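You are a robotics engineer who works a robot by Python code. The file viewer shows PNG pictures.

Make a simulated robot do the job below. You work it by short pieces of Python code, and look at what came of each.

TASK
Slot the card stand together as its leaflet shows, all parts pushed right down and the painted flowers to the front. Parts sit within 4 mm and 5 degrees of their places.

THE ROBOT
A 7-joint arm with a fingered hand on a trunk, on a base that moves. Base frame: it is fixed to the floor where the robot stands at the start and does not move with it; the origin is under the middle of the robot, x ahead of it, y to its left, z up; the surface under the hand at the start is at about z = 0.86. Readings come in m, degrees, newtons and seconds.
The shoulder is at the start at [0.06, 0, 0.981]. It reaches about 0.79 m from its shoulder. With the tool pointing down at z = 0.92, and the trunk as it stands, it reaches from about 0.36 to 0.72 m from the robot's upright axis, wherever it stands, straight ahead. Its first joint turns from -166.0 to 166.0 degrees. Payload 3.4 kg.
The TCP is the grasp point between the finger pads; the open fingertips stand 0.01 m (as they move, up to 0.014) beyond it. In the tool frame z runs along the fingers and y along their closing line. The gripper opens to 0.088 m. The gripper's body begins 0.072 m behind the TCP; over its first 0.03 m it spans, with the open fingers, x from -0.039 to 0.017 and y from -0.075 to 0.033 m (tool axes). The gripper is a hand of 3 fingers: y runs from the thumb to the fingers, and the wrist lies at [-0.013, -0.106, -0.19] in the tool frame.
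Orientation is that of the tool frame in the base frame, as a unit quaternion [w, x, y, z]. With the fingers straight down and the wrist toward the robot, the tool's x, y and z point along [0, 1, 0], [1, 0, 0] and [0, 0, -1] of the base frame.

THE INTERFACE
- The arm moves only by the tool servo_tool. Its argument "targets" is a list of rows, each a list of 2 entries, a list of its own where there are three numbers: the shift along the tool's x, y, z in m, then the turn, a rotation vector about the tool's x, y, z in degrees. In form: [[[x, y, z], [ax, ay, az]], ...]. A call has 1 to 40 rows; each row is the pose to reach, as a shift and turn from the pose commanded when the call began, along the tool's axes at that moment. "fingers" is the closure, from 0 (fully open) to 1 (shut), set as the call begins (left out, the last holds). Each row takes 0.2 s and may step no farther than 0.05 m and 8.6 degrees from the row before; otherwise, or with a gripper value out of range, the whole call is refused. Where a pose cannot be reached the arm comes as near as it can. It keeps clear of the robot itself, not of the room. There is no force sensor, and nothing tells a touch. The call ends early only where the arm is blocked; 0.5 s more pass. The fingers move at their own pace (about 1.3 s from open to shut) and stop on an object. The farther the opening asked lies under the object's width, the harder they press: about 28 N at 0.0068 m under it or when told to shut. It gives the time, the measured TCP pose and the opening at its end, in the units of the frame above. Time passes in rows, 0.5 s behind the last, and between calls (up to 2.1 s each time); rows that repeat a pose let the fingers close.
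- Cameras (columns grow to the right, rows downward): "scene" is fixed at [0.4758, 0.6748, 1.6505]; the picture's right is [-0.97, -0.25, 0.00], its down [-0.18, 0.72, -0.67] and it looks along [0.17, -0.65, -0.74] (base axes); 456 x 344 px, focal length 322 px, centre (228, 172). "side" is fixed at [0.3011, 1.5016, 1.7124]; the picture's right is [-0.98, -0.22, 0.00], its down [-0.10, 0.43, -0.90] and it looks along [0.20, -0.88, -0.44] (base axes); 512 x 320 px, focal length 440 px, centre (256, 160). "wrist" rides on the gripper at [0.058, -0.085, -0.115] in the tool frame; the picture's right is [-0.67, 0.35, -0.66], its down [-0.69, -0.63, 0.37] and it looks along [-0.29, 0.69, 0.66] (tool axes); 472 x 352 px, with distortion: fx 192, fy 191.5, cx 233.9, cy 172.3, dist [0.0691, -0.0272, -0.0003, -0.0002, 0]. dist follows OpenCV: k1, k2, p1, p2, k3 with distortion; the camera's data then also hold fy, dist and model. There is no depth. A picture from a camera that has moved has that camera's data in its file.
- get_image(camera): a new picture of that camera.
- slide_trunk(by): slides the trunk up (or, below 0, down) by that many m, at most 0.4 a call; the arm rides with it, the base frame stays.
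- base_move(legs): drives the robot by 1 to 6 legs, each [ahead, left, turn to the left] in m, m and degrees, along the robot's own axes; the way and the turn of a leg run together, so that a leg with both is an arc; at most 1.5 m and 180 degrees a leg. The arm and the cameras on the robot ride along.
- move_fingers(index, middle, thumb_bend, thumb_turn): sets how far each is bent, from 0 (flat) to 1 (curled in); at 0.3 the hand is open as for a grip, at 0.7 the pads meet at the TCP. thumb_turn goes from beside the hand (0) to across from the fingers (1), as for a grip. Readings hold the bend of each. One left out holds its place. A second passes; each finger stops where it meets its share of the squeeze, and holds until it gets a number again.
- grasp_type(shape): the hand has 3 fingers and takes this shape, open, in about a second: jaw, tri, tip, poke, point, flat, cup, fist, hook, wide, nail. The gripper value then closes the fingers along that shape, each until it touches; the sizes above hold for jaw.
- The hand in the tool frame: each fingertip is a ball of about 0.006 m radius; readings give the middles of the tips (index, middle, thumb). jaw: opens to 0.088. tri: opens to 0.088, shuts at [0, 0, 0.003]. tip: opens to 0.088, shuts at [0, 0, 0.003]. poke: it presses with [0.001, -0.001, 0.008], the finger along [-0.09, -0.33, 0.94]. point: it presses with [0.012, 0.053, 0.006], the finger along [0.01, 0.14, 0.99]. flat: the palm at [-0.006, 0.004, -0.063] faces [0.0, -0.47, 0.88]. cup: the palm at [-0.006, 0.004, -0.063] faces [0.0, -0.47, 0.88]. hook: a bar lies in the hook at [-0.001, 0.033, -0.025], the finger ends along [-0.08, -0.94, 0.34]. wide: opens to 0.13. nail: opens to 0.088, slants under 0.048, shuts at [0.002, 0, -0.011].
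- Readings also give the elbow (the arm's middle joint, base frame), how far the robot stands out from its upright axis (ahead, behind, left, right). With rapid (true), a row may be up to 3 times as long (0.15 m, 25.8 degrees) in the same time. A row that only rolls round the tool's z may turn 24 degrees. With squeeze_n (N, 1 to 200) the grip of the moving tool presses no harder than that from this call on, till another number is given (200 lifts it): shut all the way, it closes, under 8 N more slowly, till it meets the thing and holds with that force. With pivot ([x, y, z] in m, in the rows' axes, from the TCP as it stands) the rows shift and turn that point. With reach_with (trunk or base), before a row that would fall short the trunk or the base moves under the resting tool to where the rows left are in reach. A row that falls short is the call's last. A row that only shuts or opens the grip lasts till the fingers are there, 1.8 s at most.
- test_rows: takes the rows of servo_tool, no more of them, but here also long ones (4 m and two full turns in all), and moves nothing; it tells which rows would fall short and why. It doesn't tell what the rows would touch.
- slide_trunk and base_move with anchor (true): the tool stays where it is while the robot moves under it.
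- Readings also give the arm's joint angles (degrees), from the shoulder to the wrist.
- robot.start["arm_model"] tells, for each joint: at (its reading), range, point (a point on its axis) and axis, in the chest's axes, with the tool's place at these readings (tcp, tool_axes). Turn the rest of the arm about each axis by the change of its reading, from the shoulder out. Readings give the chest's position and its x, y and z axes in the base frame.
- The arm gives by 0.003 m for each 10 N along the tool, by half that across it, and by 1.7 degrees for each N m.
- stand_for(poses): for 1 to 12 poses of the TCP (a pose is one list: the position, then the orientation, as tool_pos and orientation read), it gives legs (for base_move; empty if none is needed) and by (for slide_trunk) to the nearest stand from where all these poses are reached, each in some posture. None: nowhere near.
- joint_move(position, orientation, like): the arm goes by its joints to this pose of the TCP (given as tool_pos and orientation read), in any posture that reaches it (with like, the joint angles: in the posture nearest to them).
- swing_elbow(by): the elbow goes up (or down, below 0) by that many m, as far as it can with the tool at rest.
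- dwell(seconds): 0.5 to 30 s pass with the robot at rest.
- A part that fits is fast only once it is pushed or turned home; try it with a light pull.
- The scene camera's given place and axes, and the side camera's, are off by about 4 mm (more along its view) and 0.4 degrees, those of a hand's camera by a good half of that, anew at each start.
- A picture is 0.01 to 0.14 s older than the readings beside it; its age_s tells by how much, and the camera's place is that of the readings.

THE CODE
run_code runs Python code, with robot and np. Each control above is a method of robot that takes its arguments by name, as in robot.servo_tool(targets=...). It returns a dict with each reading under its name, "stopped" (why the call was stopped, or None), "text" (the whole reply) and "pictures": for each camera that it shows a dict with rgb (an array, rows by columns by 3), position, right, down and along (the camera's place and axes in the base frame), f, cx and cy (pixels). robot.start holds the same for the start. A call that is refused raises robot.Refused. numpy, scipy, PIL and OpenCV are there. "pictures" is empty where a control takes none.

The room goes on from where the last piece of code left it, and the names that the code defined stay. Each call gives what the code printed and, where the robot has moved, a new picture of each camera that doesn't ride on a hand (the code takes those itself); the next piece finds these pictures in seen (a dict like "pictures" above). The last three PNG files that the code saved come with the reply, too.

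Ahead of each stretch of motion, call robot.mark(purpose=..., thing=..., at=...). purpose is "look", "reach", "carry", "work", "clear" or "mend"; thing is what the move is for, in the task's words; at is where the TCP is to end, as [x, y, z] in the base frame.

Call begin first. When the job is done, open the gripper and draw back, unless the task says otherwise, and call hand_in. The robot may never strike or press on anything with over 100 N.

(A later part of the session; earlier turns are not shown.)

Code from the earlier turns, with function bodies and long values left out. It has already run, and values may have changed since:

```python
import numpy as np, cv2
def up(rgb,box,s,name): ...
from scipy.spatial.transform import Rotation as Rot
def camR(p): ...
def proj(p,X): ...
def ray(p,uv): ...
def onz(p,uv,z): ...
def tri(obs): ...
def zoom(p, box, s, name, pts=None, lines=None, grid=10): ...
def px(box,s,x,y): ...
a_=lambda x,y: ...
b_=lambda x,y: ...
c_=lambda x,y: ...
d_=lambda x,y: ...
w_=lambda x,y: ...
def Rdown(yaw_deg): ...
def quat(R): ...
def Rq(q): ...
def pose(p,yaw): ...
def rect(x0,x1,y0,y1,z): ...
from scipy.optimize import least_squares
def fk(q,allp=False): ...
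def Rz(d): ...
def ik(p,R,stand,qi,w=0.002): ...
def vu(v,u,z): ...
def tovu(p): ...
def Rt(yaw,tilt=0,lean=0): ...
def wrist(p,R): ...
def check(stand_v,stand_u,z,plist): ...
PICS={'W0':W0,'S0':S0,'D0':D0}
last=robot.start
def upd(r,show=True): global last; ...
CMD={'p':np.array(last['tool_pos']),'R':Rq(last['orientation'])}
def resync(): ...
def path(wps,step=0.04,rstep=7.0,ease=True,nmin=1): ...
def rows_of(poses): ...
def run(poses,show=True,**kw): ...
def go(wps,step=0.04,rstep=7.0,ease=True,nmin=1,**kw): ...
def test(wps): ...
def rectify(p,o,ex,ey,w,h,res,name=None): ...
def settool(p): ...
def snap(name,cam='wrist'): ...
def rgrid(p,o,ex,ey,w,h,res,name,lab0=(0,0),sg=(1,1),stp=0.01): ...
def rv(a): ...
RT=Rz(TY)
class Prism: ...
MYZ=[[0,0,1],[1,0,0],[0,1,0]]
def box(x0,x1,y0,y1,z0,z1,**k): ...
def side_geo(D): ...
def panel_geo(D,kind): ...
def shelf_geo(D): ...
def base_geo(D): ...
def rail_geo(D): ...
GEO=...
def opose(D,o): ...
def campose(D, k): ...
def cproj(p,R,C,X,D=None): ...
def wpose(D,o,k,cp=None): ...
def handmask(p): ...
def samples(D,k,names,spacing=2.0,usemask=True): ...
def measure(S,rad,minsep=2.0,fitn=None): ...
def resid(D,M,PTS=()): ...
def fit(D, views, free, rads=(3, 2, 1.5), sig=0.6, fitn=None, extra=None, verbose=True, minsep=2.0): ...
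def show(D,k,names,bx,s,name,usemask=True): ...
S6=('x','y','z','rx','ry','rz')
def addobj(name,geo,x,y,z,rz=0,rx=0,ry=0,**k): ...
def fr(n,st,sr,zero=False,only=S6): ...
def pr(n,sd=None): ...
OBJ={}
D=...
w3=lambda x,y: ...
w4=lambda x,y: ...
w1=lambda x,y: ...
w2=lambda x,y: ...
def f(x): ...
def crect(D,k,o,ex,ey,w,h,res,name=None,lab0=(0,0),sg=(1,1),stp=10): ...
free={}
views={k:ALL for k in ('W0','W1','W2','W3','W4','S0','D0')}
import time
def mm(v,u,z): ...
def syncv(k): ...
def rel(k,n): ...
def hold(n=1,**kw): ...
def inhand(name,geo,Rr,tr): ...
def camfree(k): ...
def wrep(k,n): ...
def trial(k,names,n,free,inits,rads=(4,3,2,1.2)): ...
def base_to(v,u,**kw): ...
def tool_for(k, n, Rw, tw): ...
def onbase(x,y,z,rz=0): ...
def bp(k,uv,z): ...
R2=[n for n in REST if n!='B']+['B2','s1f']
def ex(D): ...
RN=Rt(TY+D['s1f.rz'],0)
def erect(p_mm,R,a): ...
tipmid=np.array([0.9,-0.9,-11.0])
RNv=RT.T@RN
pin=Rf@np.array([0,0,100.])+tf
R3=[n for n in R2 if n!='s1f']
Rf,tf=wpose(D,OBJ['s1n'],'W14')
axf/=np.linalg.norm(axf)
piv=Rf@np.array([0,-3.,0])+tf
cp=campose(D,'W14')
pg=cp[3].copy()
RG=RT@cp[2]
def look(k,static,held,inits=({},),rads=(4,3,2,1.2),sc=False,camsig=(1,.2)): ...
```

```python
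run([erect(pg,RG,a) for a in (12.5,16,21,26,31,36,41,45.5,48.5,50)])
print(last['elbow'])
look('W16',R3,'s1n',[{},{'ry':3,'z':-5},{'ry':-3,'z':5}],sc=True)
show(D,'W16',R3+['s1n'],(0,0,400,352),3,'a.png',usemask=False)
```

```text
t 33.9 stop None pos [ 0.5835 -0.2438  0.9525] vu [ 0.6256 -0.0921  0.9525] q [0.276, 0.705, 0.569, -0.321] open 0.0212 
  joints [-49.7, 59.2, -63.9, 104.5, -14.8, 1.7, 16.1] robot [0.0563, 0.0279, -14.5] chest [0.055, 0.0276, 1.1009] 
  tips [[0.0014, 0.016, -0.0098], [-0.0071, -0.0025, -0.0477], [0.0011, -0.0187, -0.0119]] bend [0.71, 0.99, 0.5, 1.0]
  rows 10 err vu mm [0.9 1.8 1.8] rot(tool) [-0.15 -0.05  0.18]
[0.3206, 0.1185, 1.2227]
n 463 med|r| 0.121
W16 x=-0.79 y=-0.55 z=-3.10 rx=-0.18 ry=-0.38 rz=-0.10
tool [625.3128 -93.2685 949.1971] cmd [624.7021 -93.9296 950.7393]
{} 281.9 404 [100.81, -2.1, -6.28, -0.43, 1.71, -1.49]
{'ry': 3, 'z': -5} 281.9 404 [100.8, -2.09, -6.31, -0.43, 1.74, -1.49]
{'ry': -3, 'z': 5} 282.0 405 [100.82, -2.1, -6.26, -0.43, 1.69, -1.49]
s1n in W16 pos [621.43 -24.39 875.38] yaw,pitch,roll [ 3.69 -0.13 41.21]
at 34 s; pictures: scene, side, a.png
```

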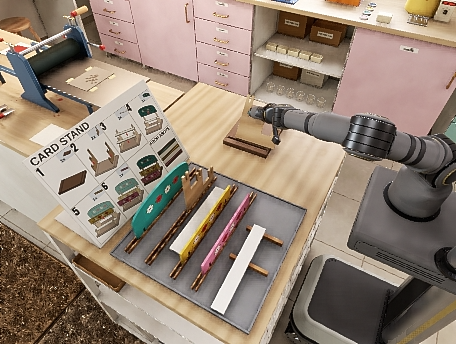

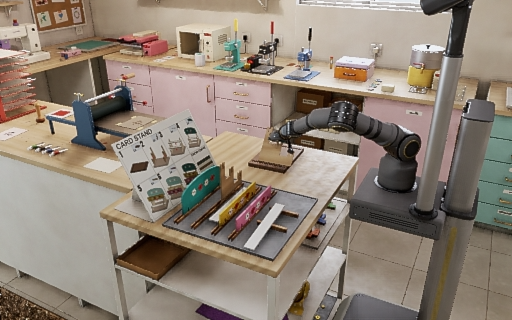

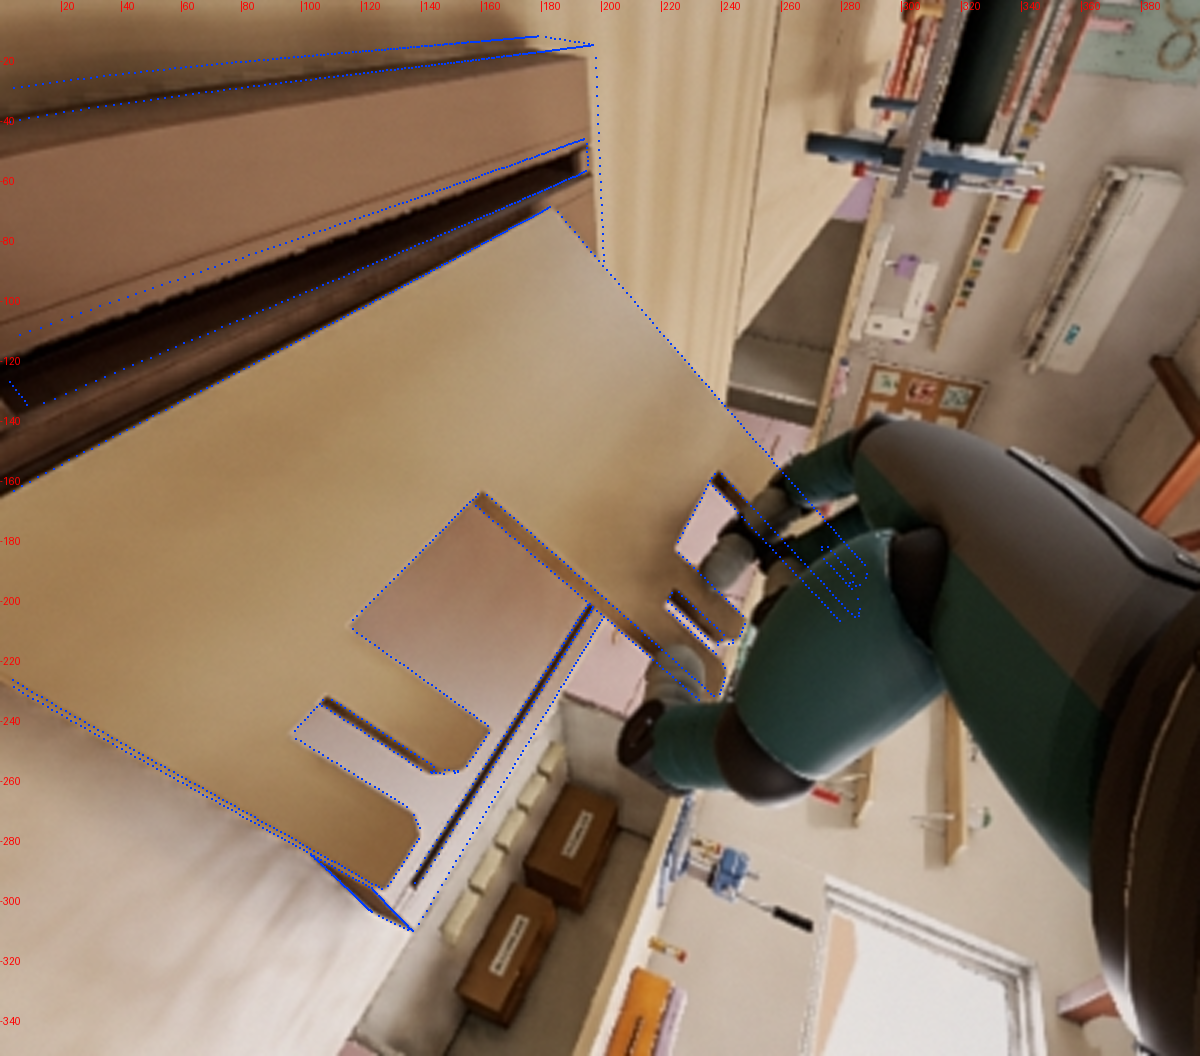

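```python
def base_geo(D):
    a,b=D['Bx']/2,D['By']/2; g=D['gs']/2; w=D['gi']/2; W=D['gw']/2; l=D['gl']/2; T=D['Bt']; c=D['gc']; d=D['gd']
    pts=[[-b,-T],[-b,0]]
    for s in (-g,g): pts+=[[s-W,0],[s-w,-c],[s-w,-d],[s+w,-d],[s+w,-c],[s+W,0]]
    pts+=[[b,0],[b,-T]]; n=len(pts)
    sk=[i+o for o in (0,n) for i in (3,4,5,9,10,11)]+[2*n+i for i in (4,5,10,11)]
    out=[Prism(pts,-a,a,MYZ,skip=sk)]
    for s in (-g,g):
        for x0,x1 in ((-a,-l),(l,a)): out.append(box(x0,x1,s-w,s+w,-d,0,skip=[0,1,2,3,8,9,10,11]))
    return out
GEO['base']=base_geo; D.update(gi=6.5,gw=8.6,gc=2.0,gd=12,gl=151.5)
def camtrial(k,names,static,sig=(1,.2),inits=None):
    inits=inits or [{},{'z':1.2},{'z':-1.2},{'y':1.2},{'y':-1.2},{'x':1.2},{'x':-1.2}]
    best=None
    for ini in inits:
        for a in S6: D[k+'.'+a]=ini.get(a,0.)
        fit(D,{k:names},fr(k,*sig,True),rads=(3,2,1.2),fitn=static,verbose=False)
        r=np.concatenate(resid(D,fit.M)); sc=np.sum(np.exp(-(r/0.3)**2))
        if best is None or sc>best[0]: best=(sc,len(r),[D[k+'.'+a] for a in S6])
    for a,v in zip(S6,best[2]): D[k+'.'+a]=v
    print('cam',k,round(best[0]),best[1],np.round(best[2],2))
camtrial('W16',R3+['s1n'],R3)
wrep('W16','s1n')
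show(D,'W16',R3+['s1n'],(0,0,220,150),6,'a.png',usemask=False)
zoom(PICS['W16'],(0,0,220,150),6,'b.png')
show(D,'W12',R2,(0,40,200,160),6,'c.png',usemask=False)
```

```text
cam W16 408 714 [-0.72  2.24 -0.89  0.03 -0.09 -0.09]
s1n in W16 pos [621.5  -21.22 877.95] yaw,pitch,roll [ 3.53 -0.01 41.5 ]
at 34 s; pictures: a.png, b.png, c.png
```

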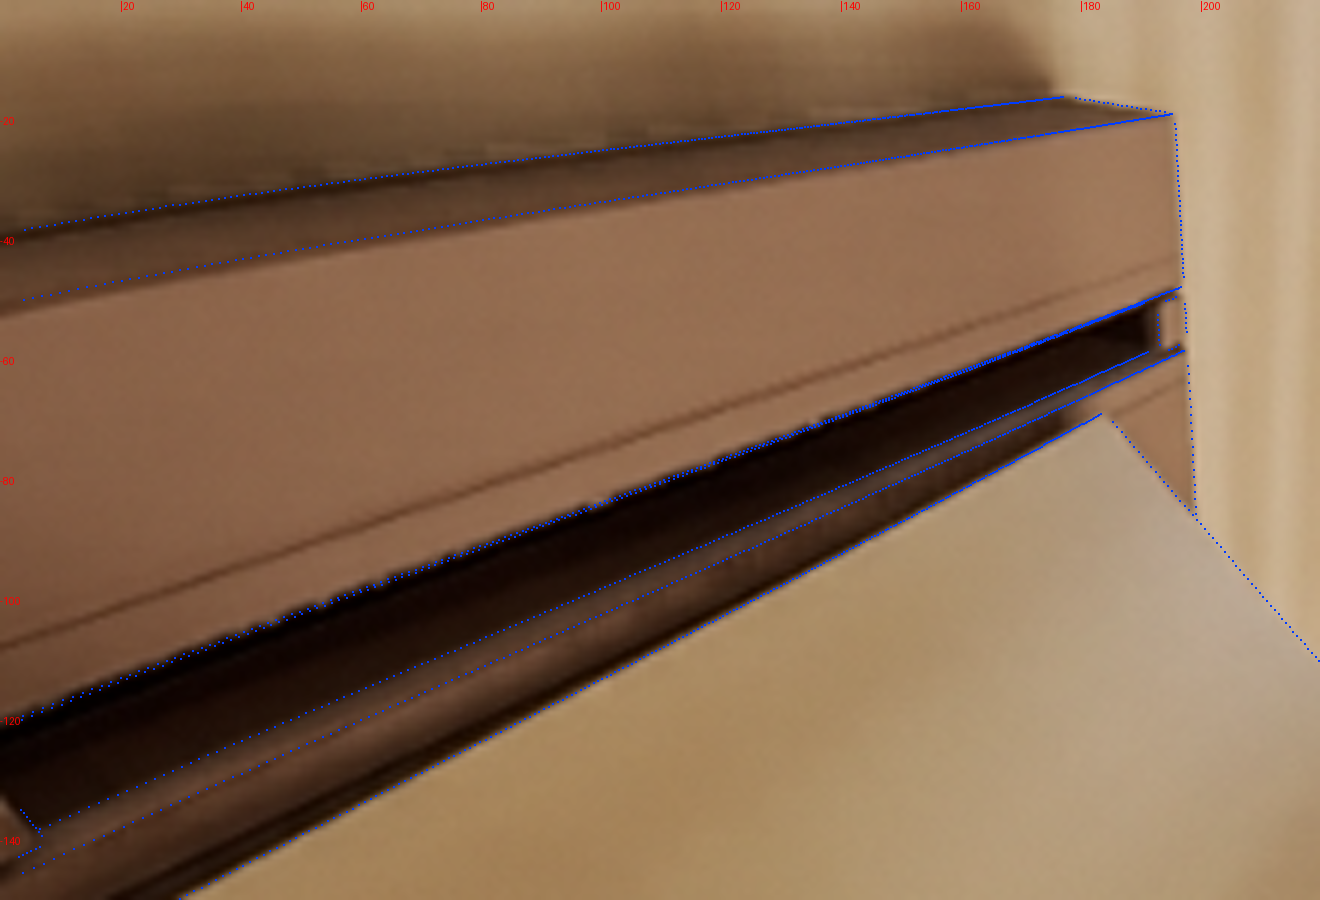

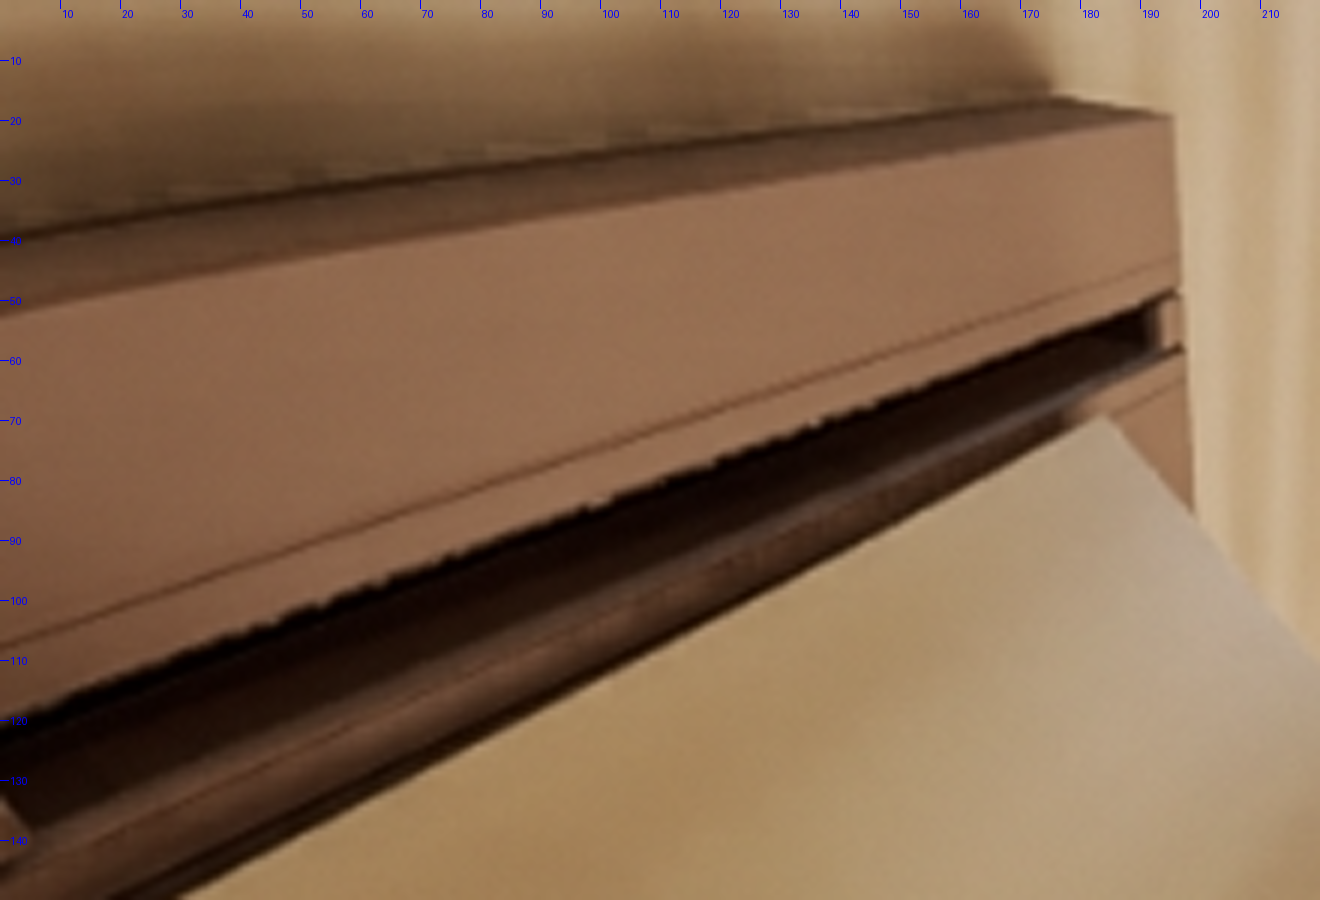

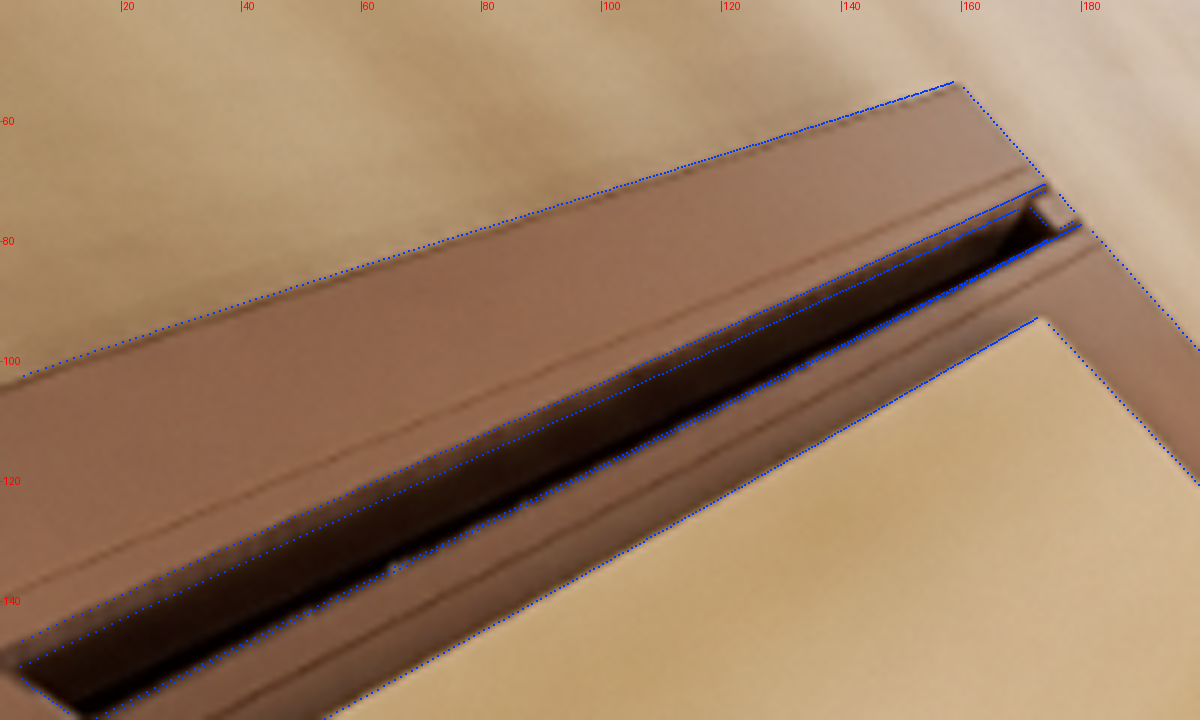

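```python
Rf,tf=wpose(D,OBJ['s1n'],'W16'); axf=Rf[:,0].copy(); axf[2]=0; axf/=np.linalg.norm(axf)
piv=Rf@np.array([0,-3.,0])+tf
cp=campose(D,'W16'); pg=cp[3].copy(); RG=RT@cp[2]; syncv('W16')
ps=[]
for a,dz in ((2,0),(6,0),(11,0),(16,0),(21,0),(26,0.2),(31,0.6),(35,1.5),(38.5,3),(40.5,4.5),(41.3,5.5)):
    p,R=erect(pg,RG,a); ps.append((p+[0,0,dz/1000],R))
run(ps); print(last['elbow'])
def look(k,static,held,inits=({},),rads=(4,3,2,1.2),sc=False,camsig=(1,.2),hsig=(3,3)):
    snap(k)
    if sc:
        for c,n in (('scene','S'),('side','D')): snap(n+k[1:],c); PICS[n+k[1:]]['wview']=k
    names=static+([held] if held else [])
    if held:
        for a in S6: D[k+'.'+a]=0.
        trial(k,names,held,fr(held,*hsig),inits,rads)
    camtrial(k,names,static,camsig); print('tool',campose(D,k)[3],'cmd',tovu(CMD['p'])*1000)
    if held: return wrep(k,held)
def inB(k,n,b='B2'):
    Ro,to=wpose(D,OBJ[n],k); Rb,tb=opose(D,OBJ[b]); e=Rot.from_matrix(Rb.T@Ro).as_euler('ZYX',degrees=True); t=Rb.T@(to-tb)
    print(n,'in base plate frame: pos',np.round(t,2),'yaw,pitch,roll',np.round(e,2)); return t,e
look('W17',R3,'s1n',[{},{'ry':2,'z':-3.5},{'ry':-2,'z':3.5},{'rz':1.5,'y':2.6},{'rz':-1.5,'y':-2.6}],sc=True); inB('W17','s1n')
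show(D,'W17',R3+['s1n'],(0,0,400,352),3,'a.png',usemask=False)
```

```text
t 37.4 stop None pos [ 0.5963 -0.1786  0.9806] vu [ 0.6219 -0.0258  0.9806] q [-0.462, -0.544, -0.439, 0.545] open 0.02 
  joints [-72.0, 101.2, -79.2, 97.7, -13.1, 23.9, 27.5] robot [0.0563, 0.0279, -14.5] chest [0.0549, 0.0279, 1.1009] 
  tips [[0.0016, 0.0151, -0.0112], [-0.0071, -0.0025, -0.0477], [0.0013, -0.02, -0.011]] bend [0.71, 0.99, 0.5, 1.0]
  rows 11 err vu mm [ 0.6 -1.7 -1.8] rot(tool) [ 0.15  0.24 -0.04]
[0.2748, 0.2083, 1.0448]
{} 85.7 237 [101.4, -3.83, -3.69, 0.16, -0.16, -2.2]
{'ry': 2, 'z': -3.5} 112.7 254 [100.86, -2.93, -11.7, -1.95, 6.71, -1.04]
{'ry': -2, 'z': 3.5} 107.9 298 [100.56, -1.73, -1.74, -0.81, -0.08, -0.67]
{'rz': 1.5, 'y': 2.6} 85.4 226 [100.43, 0.61, -4.05, -2.6, 3.5, -0.21]
{'rz': -1.5, 'y': -2.6} 84.5 268 [100.82, -6.74, -6.99, 0.81, 0.94, -3.32]
cam W17 149 200 [-0.78  1.98  1.06  0.01  0.19 -0.04]
tool [620.1189 -23.7681 983.1497] cmd [621.2899 -24.1199 982.4377]
s1n in W17 pos [619.03 -13.99 882.05] yaw,pitch,roll [ 4.95 -0.44  5.63]
s1n in base plate frame: pos [-26.09  98.07   6.12] yaw,pitch,roll [ 2.76 -0.44  5.63]
at 37 s; pictures: scene, side, a.png
```

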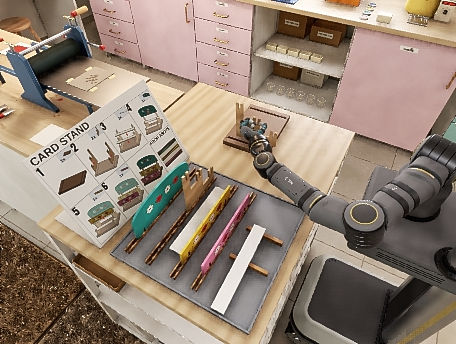

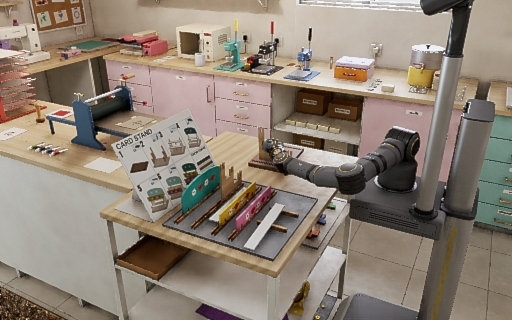

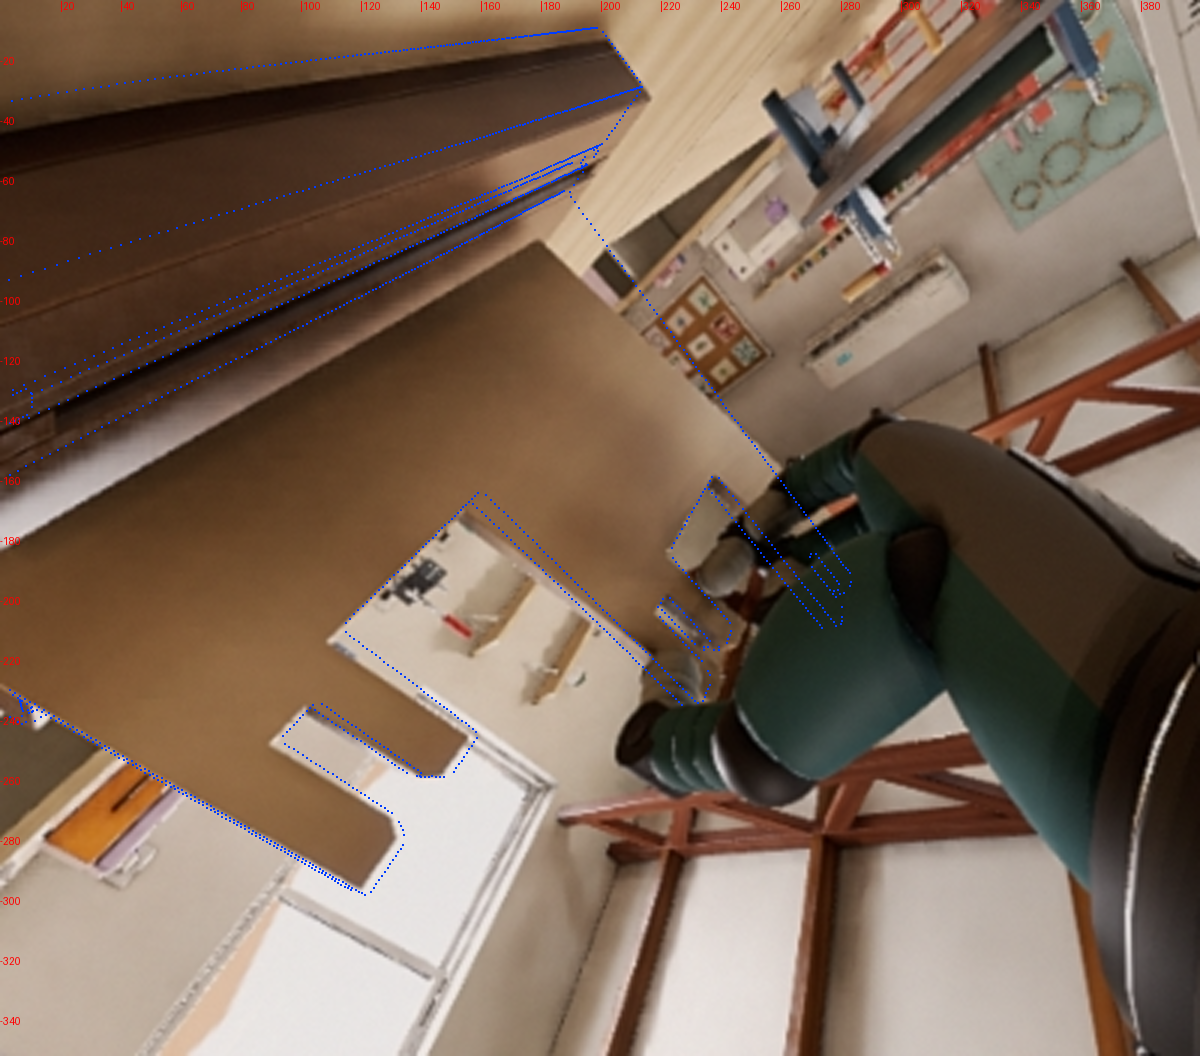

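```python
def ptfit(k,n,pts,cam=False,sig=(8,10)):
    pre=k if cam else n; keys=[pre+'.'+a for a in S6]; x0=np.zeros(6) if cam else np.array([D[q] for q in keys]); X=np.array([p for p,_ in pts],float); uv=np.array([u for _,u in pts],float)
    sg=np.array([sig[0]]*3+[sig[1]]*3)
    def f(x):
        D.update(zip(keys,map(float,x))); cp=campose(D,k); Ro,to=wpose(D,OBJ[n],k,cp)
        return np.concatenate([(cproj(PICS[k],cp[0],cp[1],X@Ro.T+to,D)-uv).ravel()/0.7,(x-x0)/sg])
    s=least_squares(f,x0); r=f(s.x); print('ptfit',np.round(s.x,2),np.round(r[:-6]*.7,1))
t3=lambda x,y:(x/3,y/3)
ptfit('W17','s1n',[((75,3,0),t3(541,241)),((-49,3,40),t3(328,640)),((-65.25,3,45),t3(270,743)),((-75,3,70),t3(362,890)),((-49,3,70),t3(470,740)),((-13,-3,40),t3(460,519)),((49,3,85),t3(713,477))])
trial('W17',R3+['s1n'],'s1n',fr('s1n',3,3),[{}],rads=(3,2,1.2))
ptfit('W17','B2',[((85,125,0),t3(651,98)),((85,125,-17.7),t3(605,40)),((-76,96.75,0),t3(55,405))],cam=True,sig=(2,.3))
fit(D,{'W17':R3+['s1n']},fr('W17',2,.3,True),rads=(4,3,2,1.2),fitn=R3); pr('W17'); inB('W17','s1n')
show(D,'W17',R3+['s1n'],(0,0,300,310),4,'a.png',usemask=False)
g=(255*(PICS['W17']['rgb']/255.)**0.55).astype(np.uint8); zoom(g,(0,0,230,190),6,'b.png')
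show(D,'S17',R3+['s1n'],(210,90,300,180),10,'c.png',usemask=False)
```

```text
ptfit [99.71 -1.17  7.49 -2.2  -4.81 -0.27] [ 0.1 -0.4  0.3  0.1  0.3 -0.2 -0.4  0.6  0.5 -1.1 -1.   0.6  0.3  0.5]
{} 251.0 365 [99.94, -1.51, 8.58, -2.92, -5.93, -0.61]
ptfit [-2.2   2.75  0.12 -0.44  0.09 -0.63] [-0.6 -0.6  0.5 -0.4  0.1  0.5]
n 353 med|r| 0.257
W17 x=-8.35 y=8.69 z=1.45 rx=0.29 ry=-1.34 rz=-0.37
s1n in base plate frame: pos [-32.12  82.17   8.15] yaw,pitch,roll [ 3.26 -0.34 -8.54]
at 37 s; pictures: a.png, b.png, c.png
```

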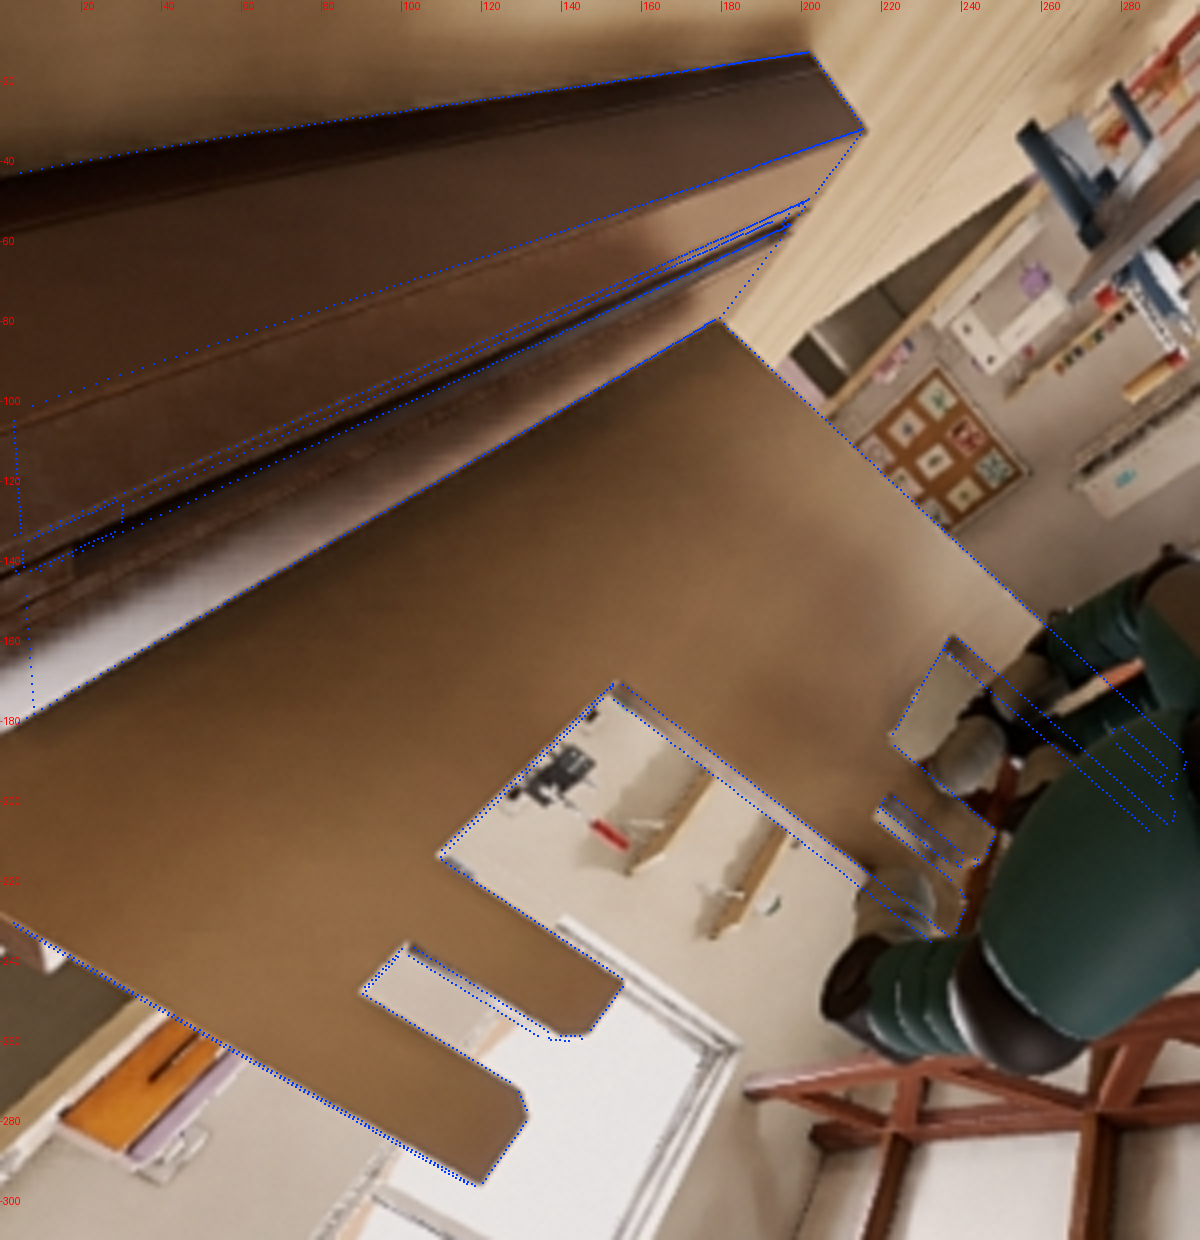

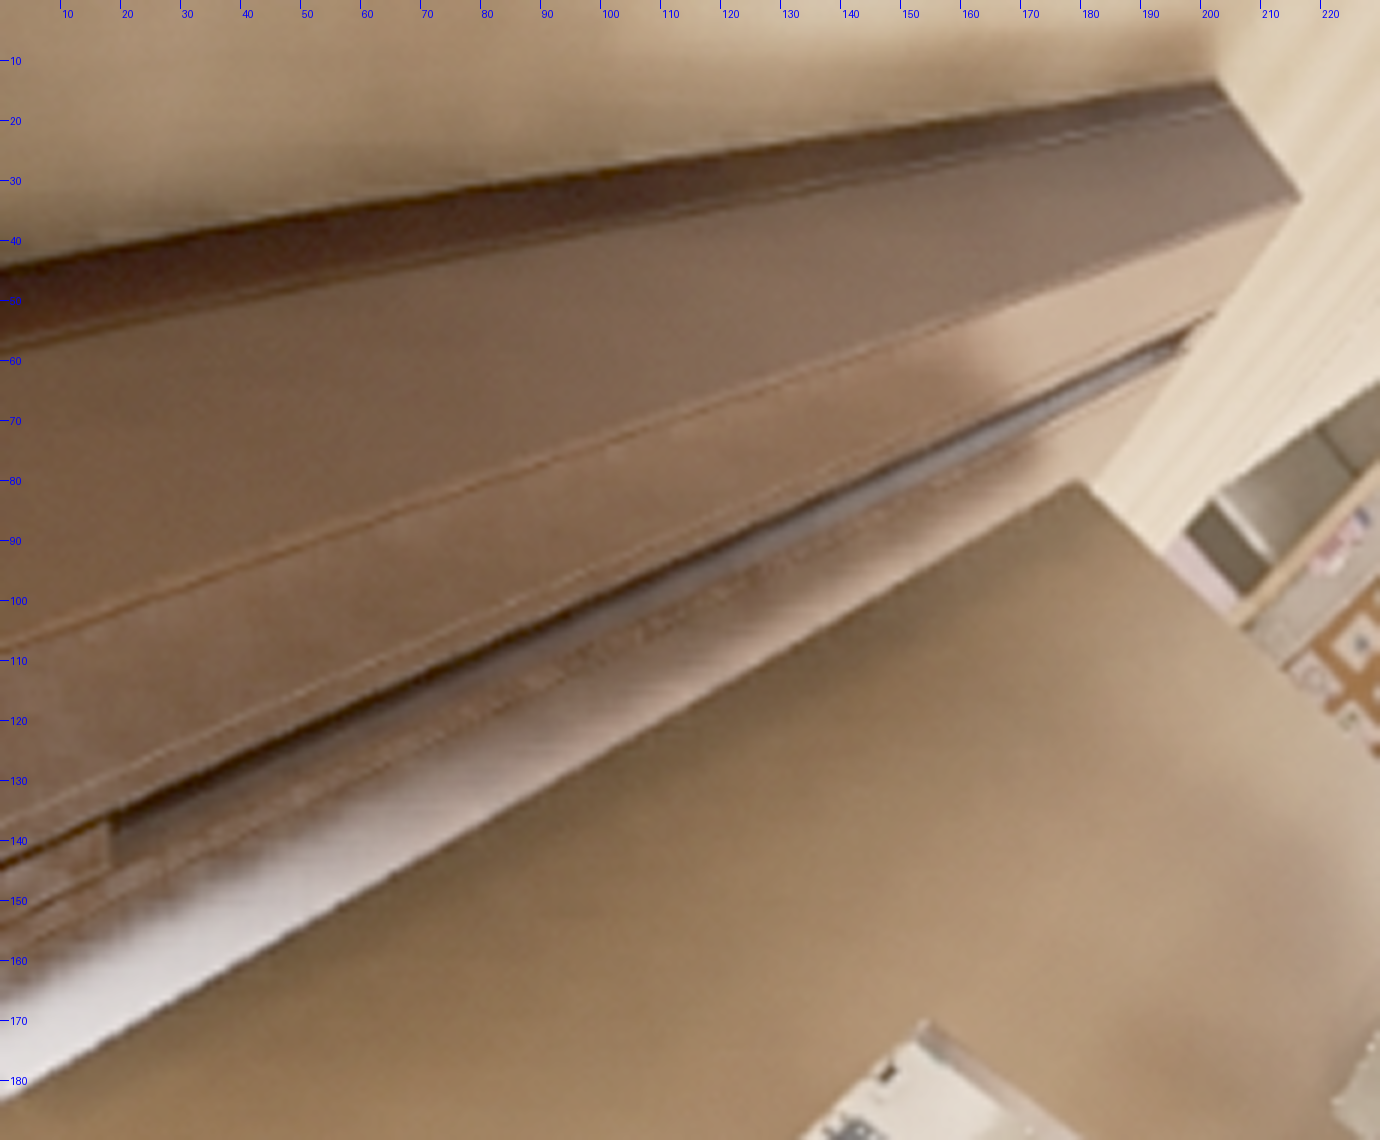

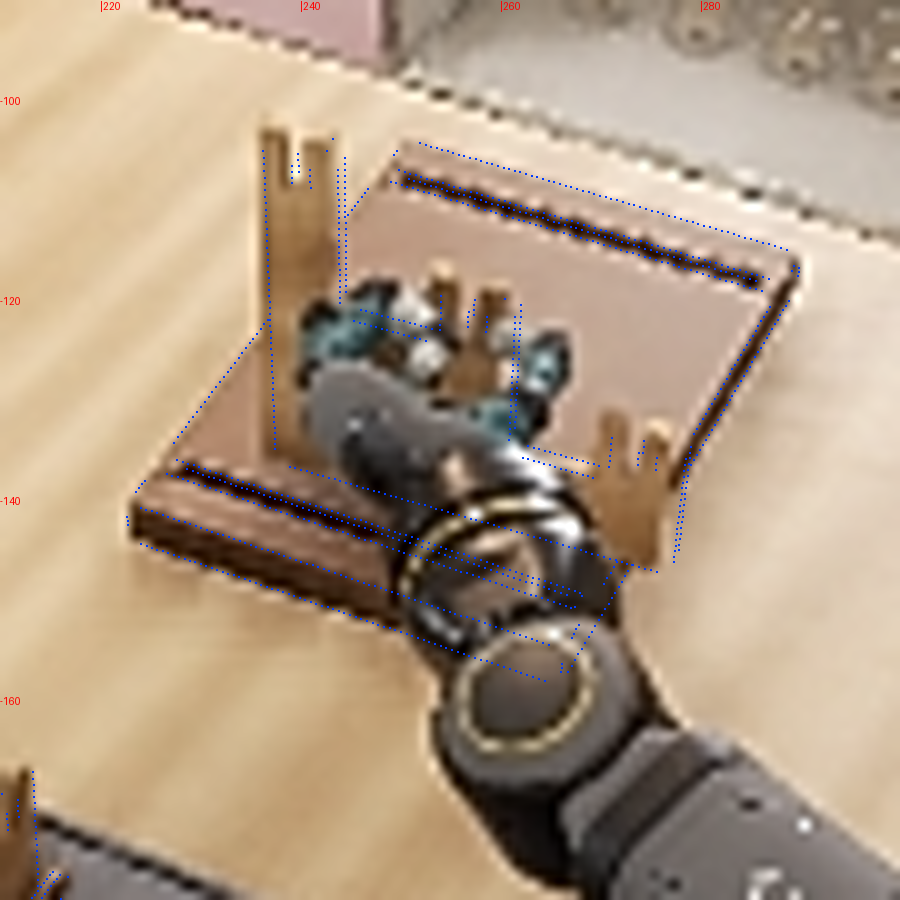

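```python
def ptfit(k,n,pts,lines=(),cam=False,sig=(8,10)):
    pre=k if cam else n; keys=[pre+'.'+a for a in S6]; x0=np.zeros(6) if cam else np.array([D[q] for q in keys]); X=np.array([p for p,_ in pts],float); uv=np.array([u for _,u in pts],float)
    sg=np.array([sig[0]]*3+[sig[1]]*3)
    def f(x):
        D.update(zip(keys,map(float,x))); cp=campose(D,k); Ro,to=wpose(D,OBJ[n],k,cp)
        r=list((cproj(PICS[k],cp[0],cp[1],X@Ro.T+to,D)-uv).ravel())
        for a,b,u in lines:
            L=cproj(PICS[k],cp[0],cp[1],np.linspace(a,b,200)@Ro.T+to,D); i=min(np.linalg.norm(L-u,axis=1).argmin(),198); t=L[i+1]-L[i]; t/=np.linalg.norm(t); w=np.array(u)-L[i]; r.append(t[0]*w[1]-t[1]*w[0])
        return np.concatenate([np.array(r)/0.5,(x-x0)/sg])
    s=least_squares(f,x0); r=f(s.x); print('ptfit',np.round(s.x,2),np.round(r[:-6]*.5,1))
t6=lambda x,y:(x/6,y/6)
ptfit('W17','B2',[((85,125,0),t6(1302,198)),((85,125,-17.8),t6(1215,80)),((-75.75,103.25,0),t6(110,818)),((-75.75,96.75,0),t6(112,866))],
  lines=[((-100,125,0),(85,125,0),t6(0,645)),((-100,125,-17.8),(85,125,-17.8),t6(0,268))],cam=True,sig=(2,.3))
fit(D,{'W17':R3+['s1n']},fr('W17',2,.3,True),rads=(1.2,1.2),fitn=R3); pr('W17'); inB('W17','s1n')
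show(D,'W17',R3+['s1n'],(0,0,230,190),6,'a.png',usemask=False)
```

```text
ptfit [-0.22  2.06 -2.44 -0.09  0.17 -0.09] [ 0.1 -0.1 -0.   0.   0.  -0.1 -0.1 -0.1 -0.2  0.1]
n 442 med|r| 0.187
W17 x=0.37 y=1.51 z=-2.92 rx=-0.22 ry=-0.10 rz=0.01
s1n in base plate frame: pos [-22.97  76.81   3.53] yaw,pitch,roll [ 3.8  -0.75 -7.33]
at 37 s; pictures: a.png
```

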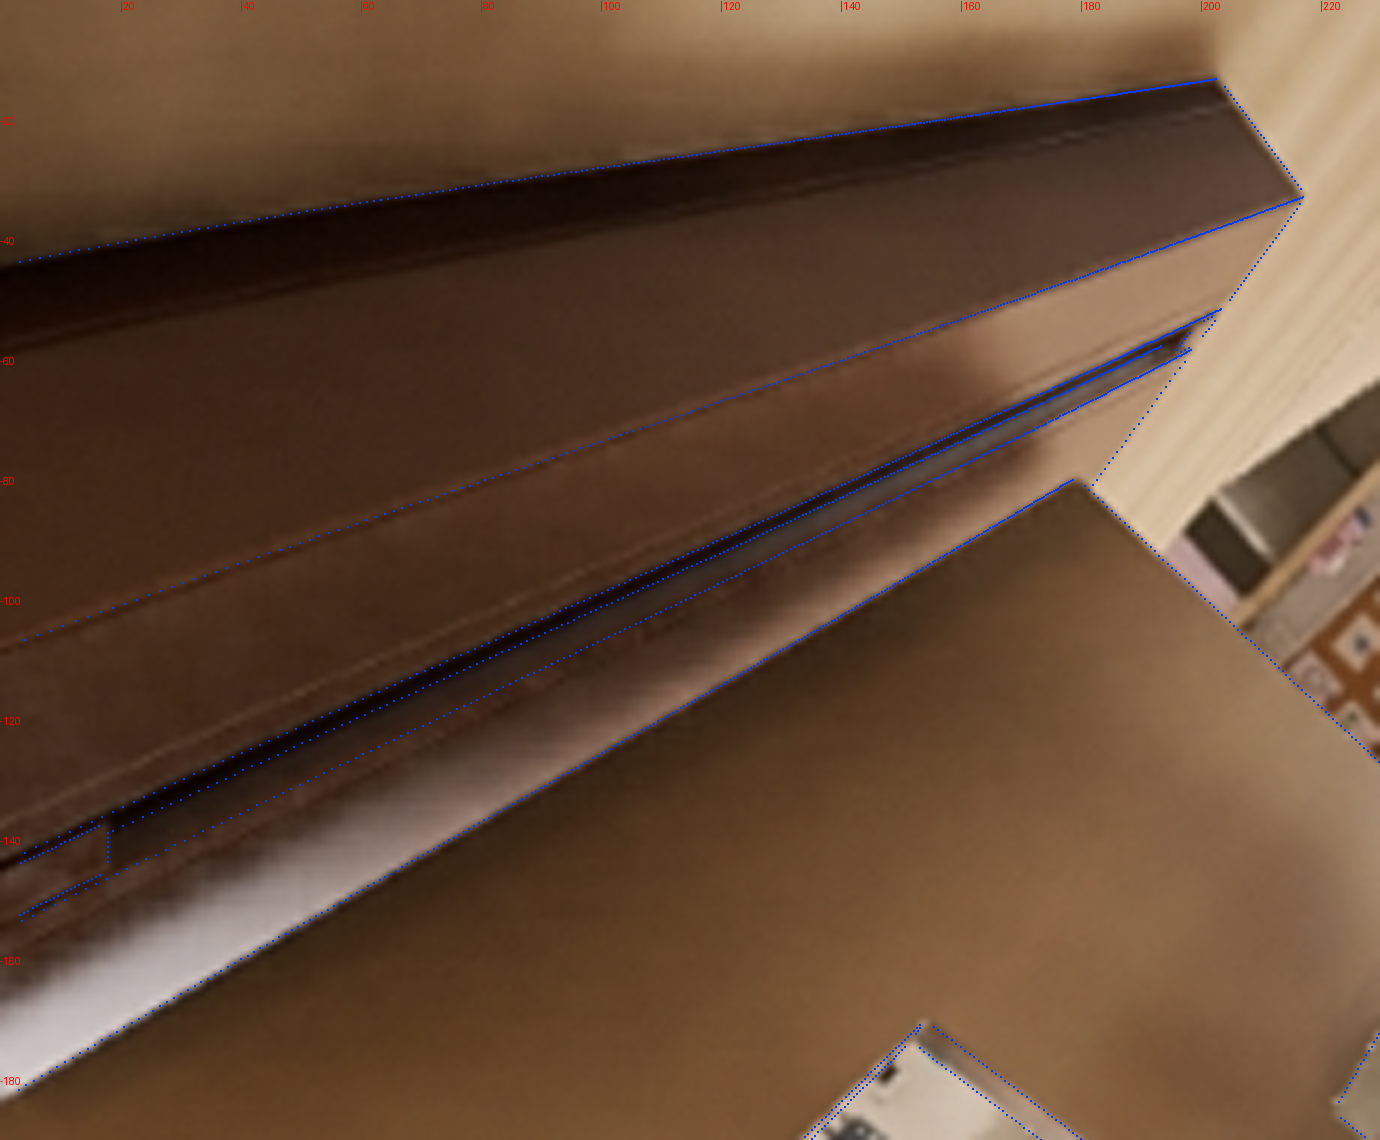

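```python
def clone(n,new,vals=None):
    OBJ[new]=dict(OBJ[n]); OBJ[new]['name']=new
    for i,a in enumerate(S6): D[new+'.'+a]=D[n+'.'+a] if vals is None else vals[i]
clone('s1n','n15',[100.45,-1.54,-5.29,-0.02,0.44,-1.17]); clone('s1n','n16',[100.81,-2.1,-6.28,-0.43,1.71,-1.49]); clone('s1n','n17')
camtrial('W13',R2,R2); camtrial('W15',R3+['n15'],R3)
views['W12']=R2; views['W13']=R2; views['W15']=R3+['n15']; views['W16']=R3+['n16']; views['W17']=R3+['n17']
for k in ('W12','W13','W15','W16','W17'): free.update(camfree(k))
for n in ('n15','n16','n17'): free.update(fr(n,3,3))
free.update({'m.f':(0,0.3),'m.cx':(0,0.7),'m.cy':(0,0.7),'gi':(6.5,0.2),'gw':(8.6,0.5),'gc':(2,0.5)}); free.pop('gxo',None)
for k in list(free):
    if '.' not in k and k not in('gi','gw','gc'): free[k]=(None,1)
t=time.time(); sd=fit(D,views,free,rads=(1.5,1.2,1.2),extra=ex); print(time.time()-t)
for n in ['m','scene','side']+[k for k in views if k[0]=='W']+['B','B2','s1f','s2','n15','n16','n17']: pr(n,sd)
print({k:round(D[k],2) for k in free if '.' not in k or k in('m.f','m.cx','m.cy')})
for k,n in (('W15','n15'),('W16','n16'),('W17','n17')): inB(k,n)
show(D,'W17',R3+['n17'],(0,0,300,310),4,'a.png',usemask=False)
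```

```text
cam W13 902 1440 [-1.03  0.68  0.52 -0.13  0.02  0.  ]
cam W15 419 684 [-0.5   1.02 -0.4  -0.19  0.08 -0.02]
n 20681 med|r| 0.105
28.957808017730713
m x=2.60(0.32) y=-1.29(0.41) z=-1.47(0.30) rx=-0.28(0.04) ry=-0.05(0.05) rz=-0.05(0.04)
scene x=-2.51(1.69) y=7.53(1.29) z=3.39(1.88) rx=-0.60(0.10) ry=-0.05(0.10) rz=0.21(0.10)
side x=-1.59(2.59) y=0.61(2.85) z=1.00(3.40) rx=-0.22(0.10) ry=0.05(0.09) rz=0.05(0.13)
W0 x=-0.24(0.42) y=-0.48(0.46) z=0.39(0.45) rx=-0.01(0.06) ry=0.01(0.06) rz=0.04(0.05)
W1 x=0.15(0.40) y=0.17(0.45) z=-0.11(0.45) rx=0.02(0.06) ry=0.05(0.05) rz=-0.02(0.05)
W2 x=0.46(0.41) y=0.03(0.46) z=0.49(0.46) rx=-0.07(0.05) ry=-0.02(0.05) rz=-0.04(0.04)
W3 x=-0.46(0.28) y=-0.05(0.29) z=0.14(0.27) rx=0.07(0.05) ry=-0.03(0.04) rz=-0.04(0.04)
W4 x=0.13(0.28) y=0.09(0.27) z=-1.00(0.25) rx=-0.04(0.05) ry=-0.01(0.04) rz=0.06(0.04)
W5 x=-0.48(0.27) y=-0.34(0.27) z=0.48(0.23) rx=0.06(0.05) ry=-0.02(0.04) rz=-0.00(0.04)
W6 x=0.45(0.27) y=-0.19(0.27) z=-0.08(0.22) rx=-0.00(0.05) ry=-0.02(0.04) rz=-0.00(0.04)
W8 x=0.05(0.26) y=-1.04(0.28) z=-0.30(0.25) rx=-0.05(0.05) ry=-0.03(0.04) rz=0.02(0.04)
W9 x=-0.27(0.20) y=0.76(0.23) z=0.55(0.20) rx=0.06(0.04) ry=0.01(0.04) rz=0.08(0.04)
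W11 x=0.05(0.47) y=-0.24(0.46) z=-1.13(0.21) rx=0.09(0.05) ry=0.04(0.06) rz=-0.02(0.04)
W12 x=0.06(0.24) y=-1.21(0.26) z=-0.66(0.24) rx=-0.02(0.05) ry=0.05(0.05) rz=-0.02(0.04)
W13 x=-0.20(0.25) y=-0.12(0.25) z=0.33(0.24) rx=-0.11(0.05) ry=0.01(0.04) rz=-0.02(0.04)
W15 x=0.62(0.25) y=0.23(0.26) z=-0.53(0.23) rx=-0.13(0.06) ry=-0.04(0.06) rz=0.06(0.05)
W16 x=0.02(0.26) y=0.77(0.27) z=-0.29(0.25) rx=0.05(0.06) ry=-0.06(0.05) rz=-0.06(0.05)
W17 x=-0.18(0.33) y=1.36(0.36) z=-1.04(0.34) rx=0.04(0.07) ry=0.05(0.07) rz=-0.04(0.05)
B x=649.00(0.47) y=-111.17(0.42) z=876.80(0.22) rx=0.00 ry=0.00 rz=2.29(0.07)
B2 x=649.04(0.40) y=-111.49(0.33) z=876.81(0.22) rx=0.00 ry=0.00 rz=2.22(0.05)
s1f x=620.77(0.39) y=-27.84(0.32) z=879.76(0.23) rx=0.00 ry=0.00 rz=1.94(0.05)
s2 x=667.09(0.40) y=266.20(0.37) z=864.06(0.17) rx=-0.09(0.07) ry=-0.03(0.07) rz=90.08(0.06)
n15 x=100.94(0.30) y=-2.34(0.39) z=-6.16(0.28) rx=-0.07(0.07) ry=0.36(0.13) rz=-1.25(0.05)
n16 x=101.29(0.30) y=-2.95(0.39) z=-7.15(0.28) rx=-0.48(0.09) ry=1.58(0.15) rz=-1.57(0.06)
n17 x=100.40(0.30) y=-2.20(0.39) z=7.77(0.29) rx=-2.99(0.09) ry=-5.96(0.16) rz=-0.69(0.06)
{'pw': 25.97, 'pitch': 62.01, 'sw': 6.62, 'h0': 40.02, 'hp': 29.9, 'dz': 44.97, 'sd': 24.91, 'ts': 5.75, 'Lp': 259.73, 'gs': 200.05, 'nw': 6.96, 'nd': 25.16, 'Hp': 55.63, 'tp': 6.04, 'Ws': 34.39, 'Ls': 250.83, 'Bx': 169.47, 'By': 249.79, 'Bt': 18.48, 'gw': 8.62, 'gl': 152.52, 'Lr': 350.62, 'rg': 9.74, 'rw': 2.83, 'rh': 11.84, 'ga0': 75.59, 'ga1': 85.78, 'ga2': 93.85, 'ga3': 101.27, 'ga4': 108.12, 'ga5': 112.91, 'ga6': 114.71, 'ch': 1.78, 'cho': -0.1, 'm.f': 0.27, 'm.cx': 0.78, 'm.cy': -0.0, 'gi': 6.7, 'gc': 2.04}
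n15 in base plate frame: pos [-23.79  87.61   2.82] yaw,pitch,roll [ 0.84 -0.09 80.49]
n16 in base plate frame: pos [-24.13  90.79   1.96] yaw,pitch,roll [ 1.35  0.02 41.42]
n17 in base plate frame: pos [-24.5   78.26   4.  ] yaw,pitch,roll [ 3.55 -0.62 -7.2 ]
at 37 s; pictures: a.png
```

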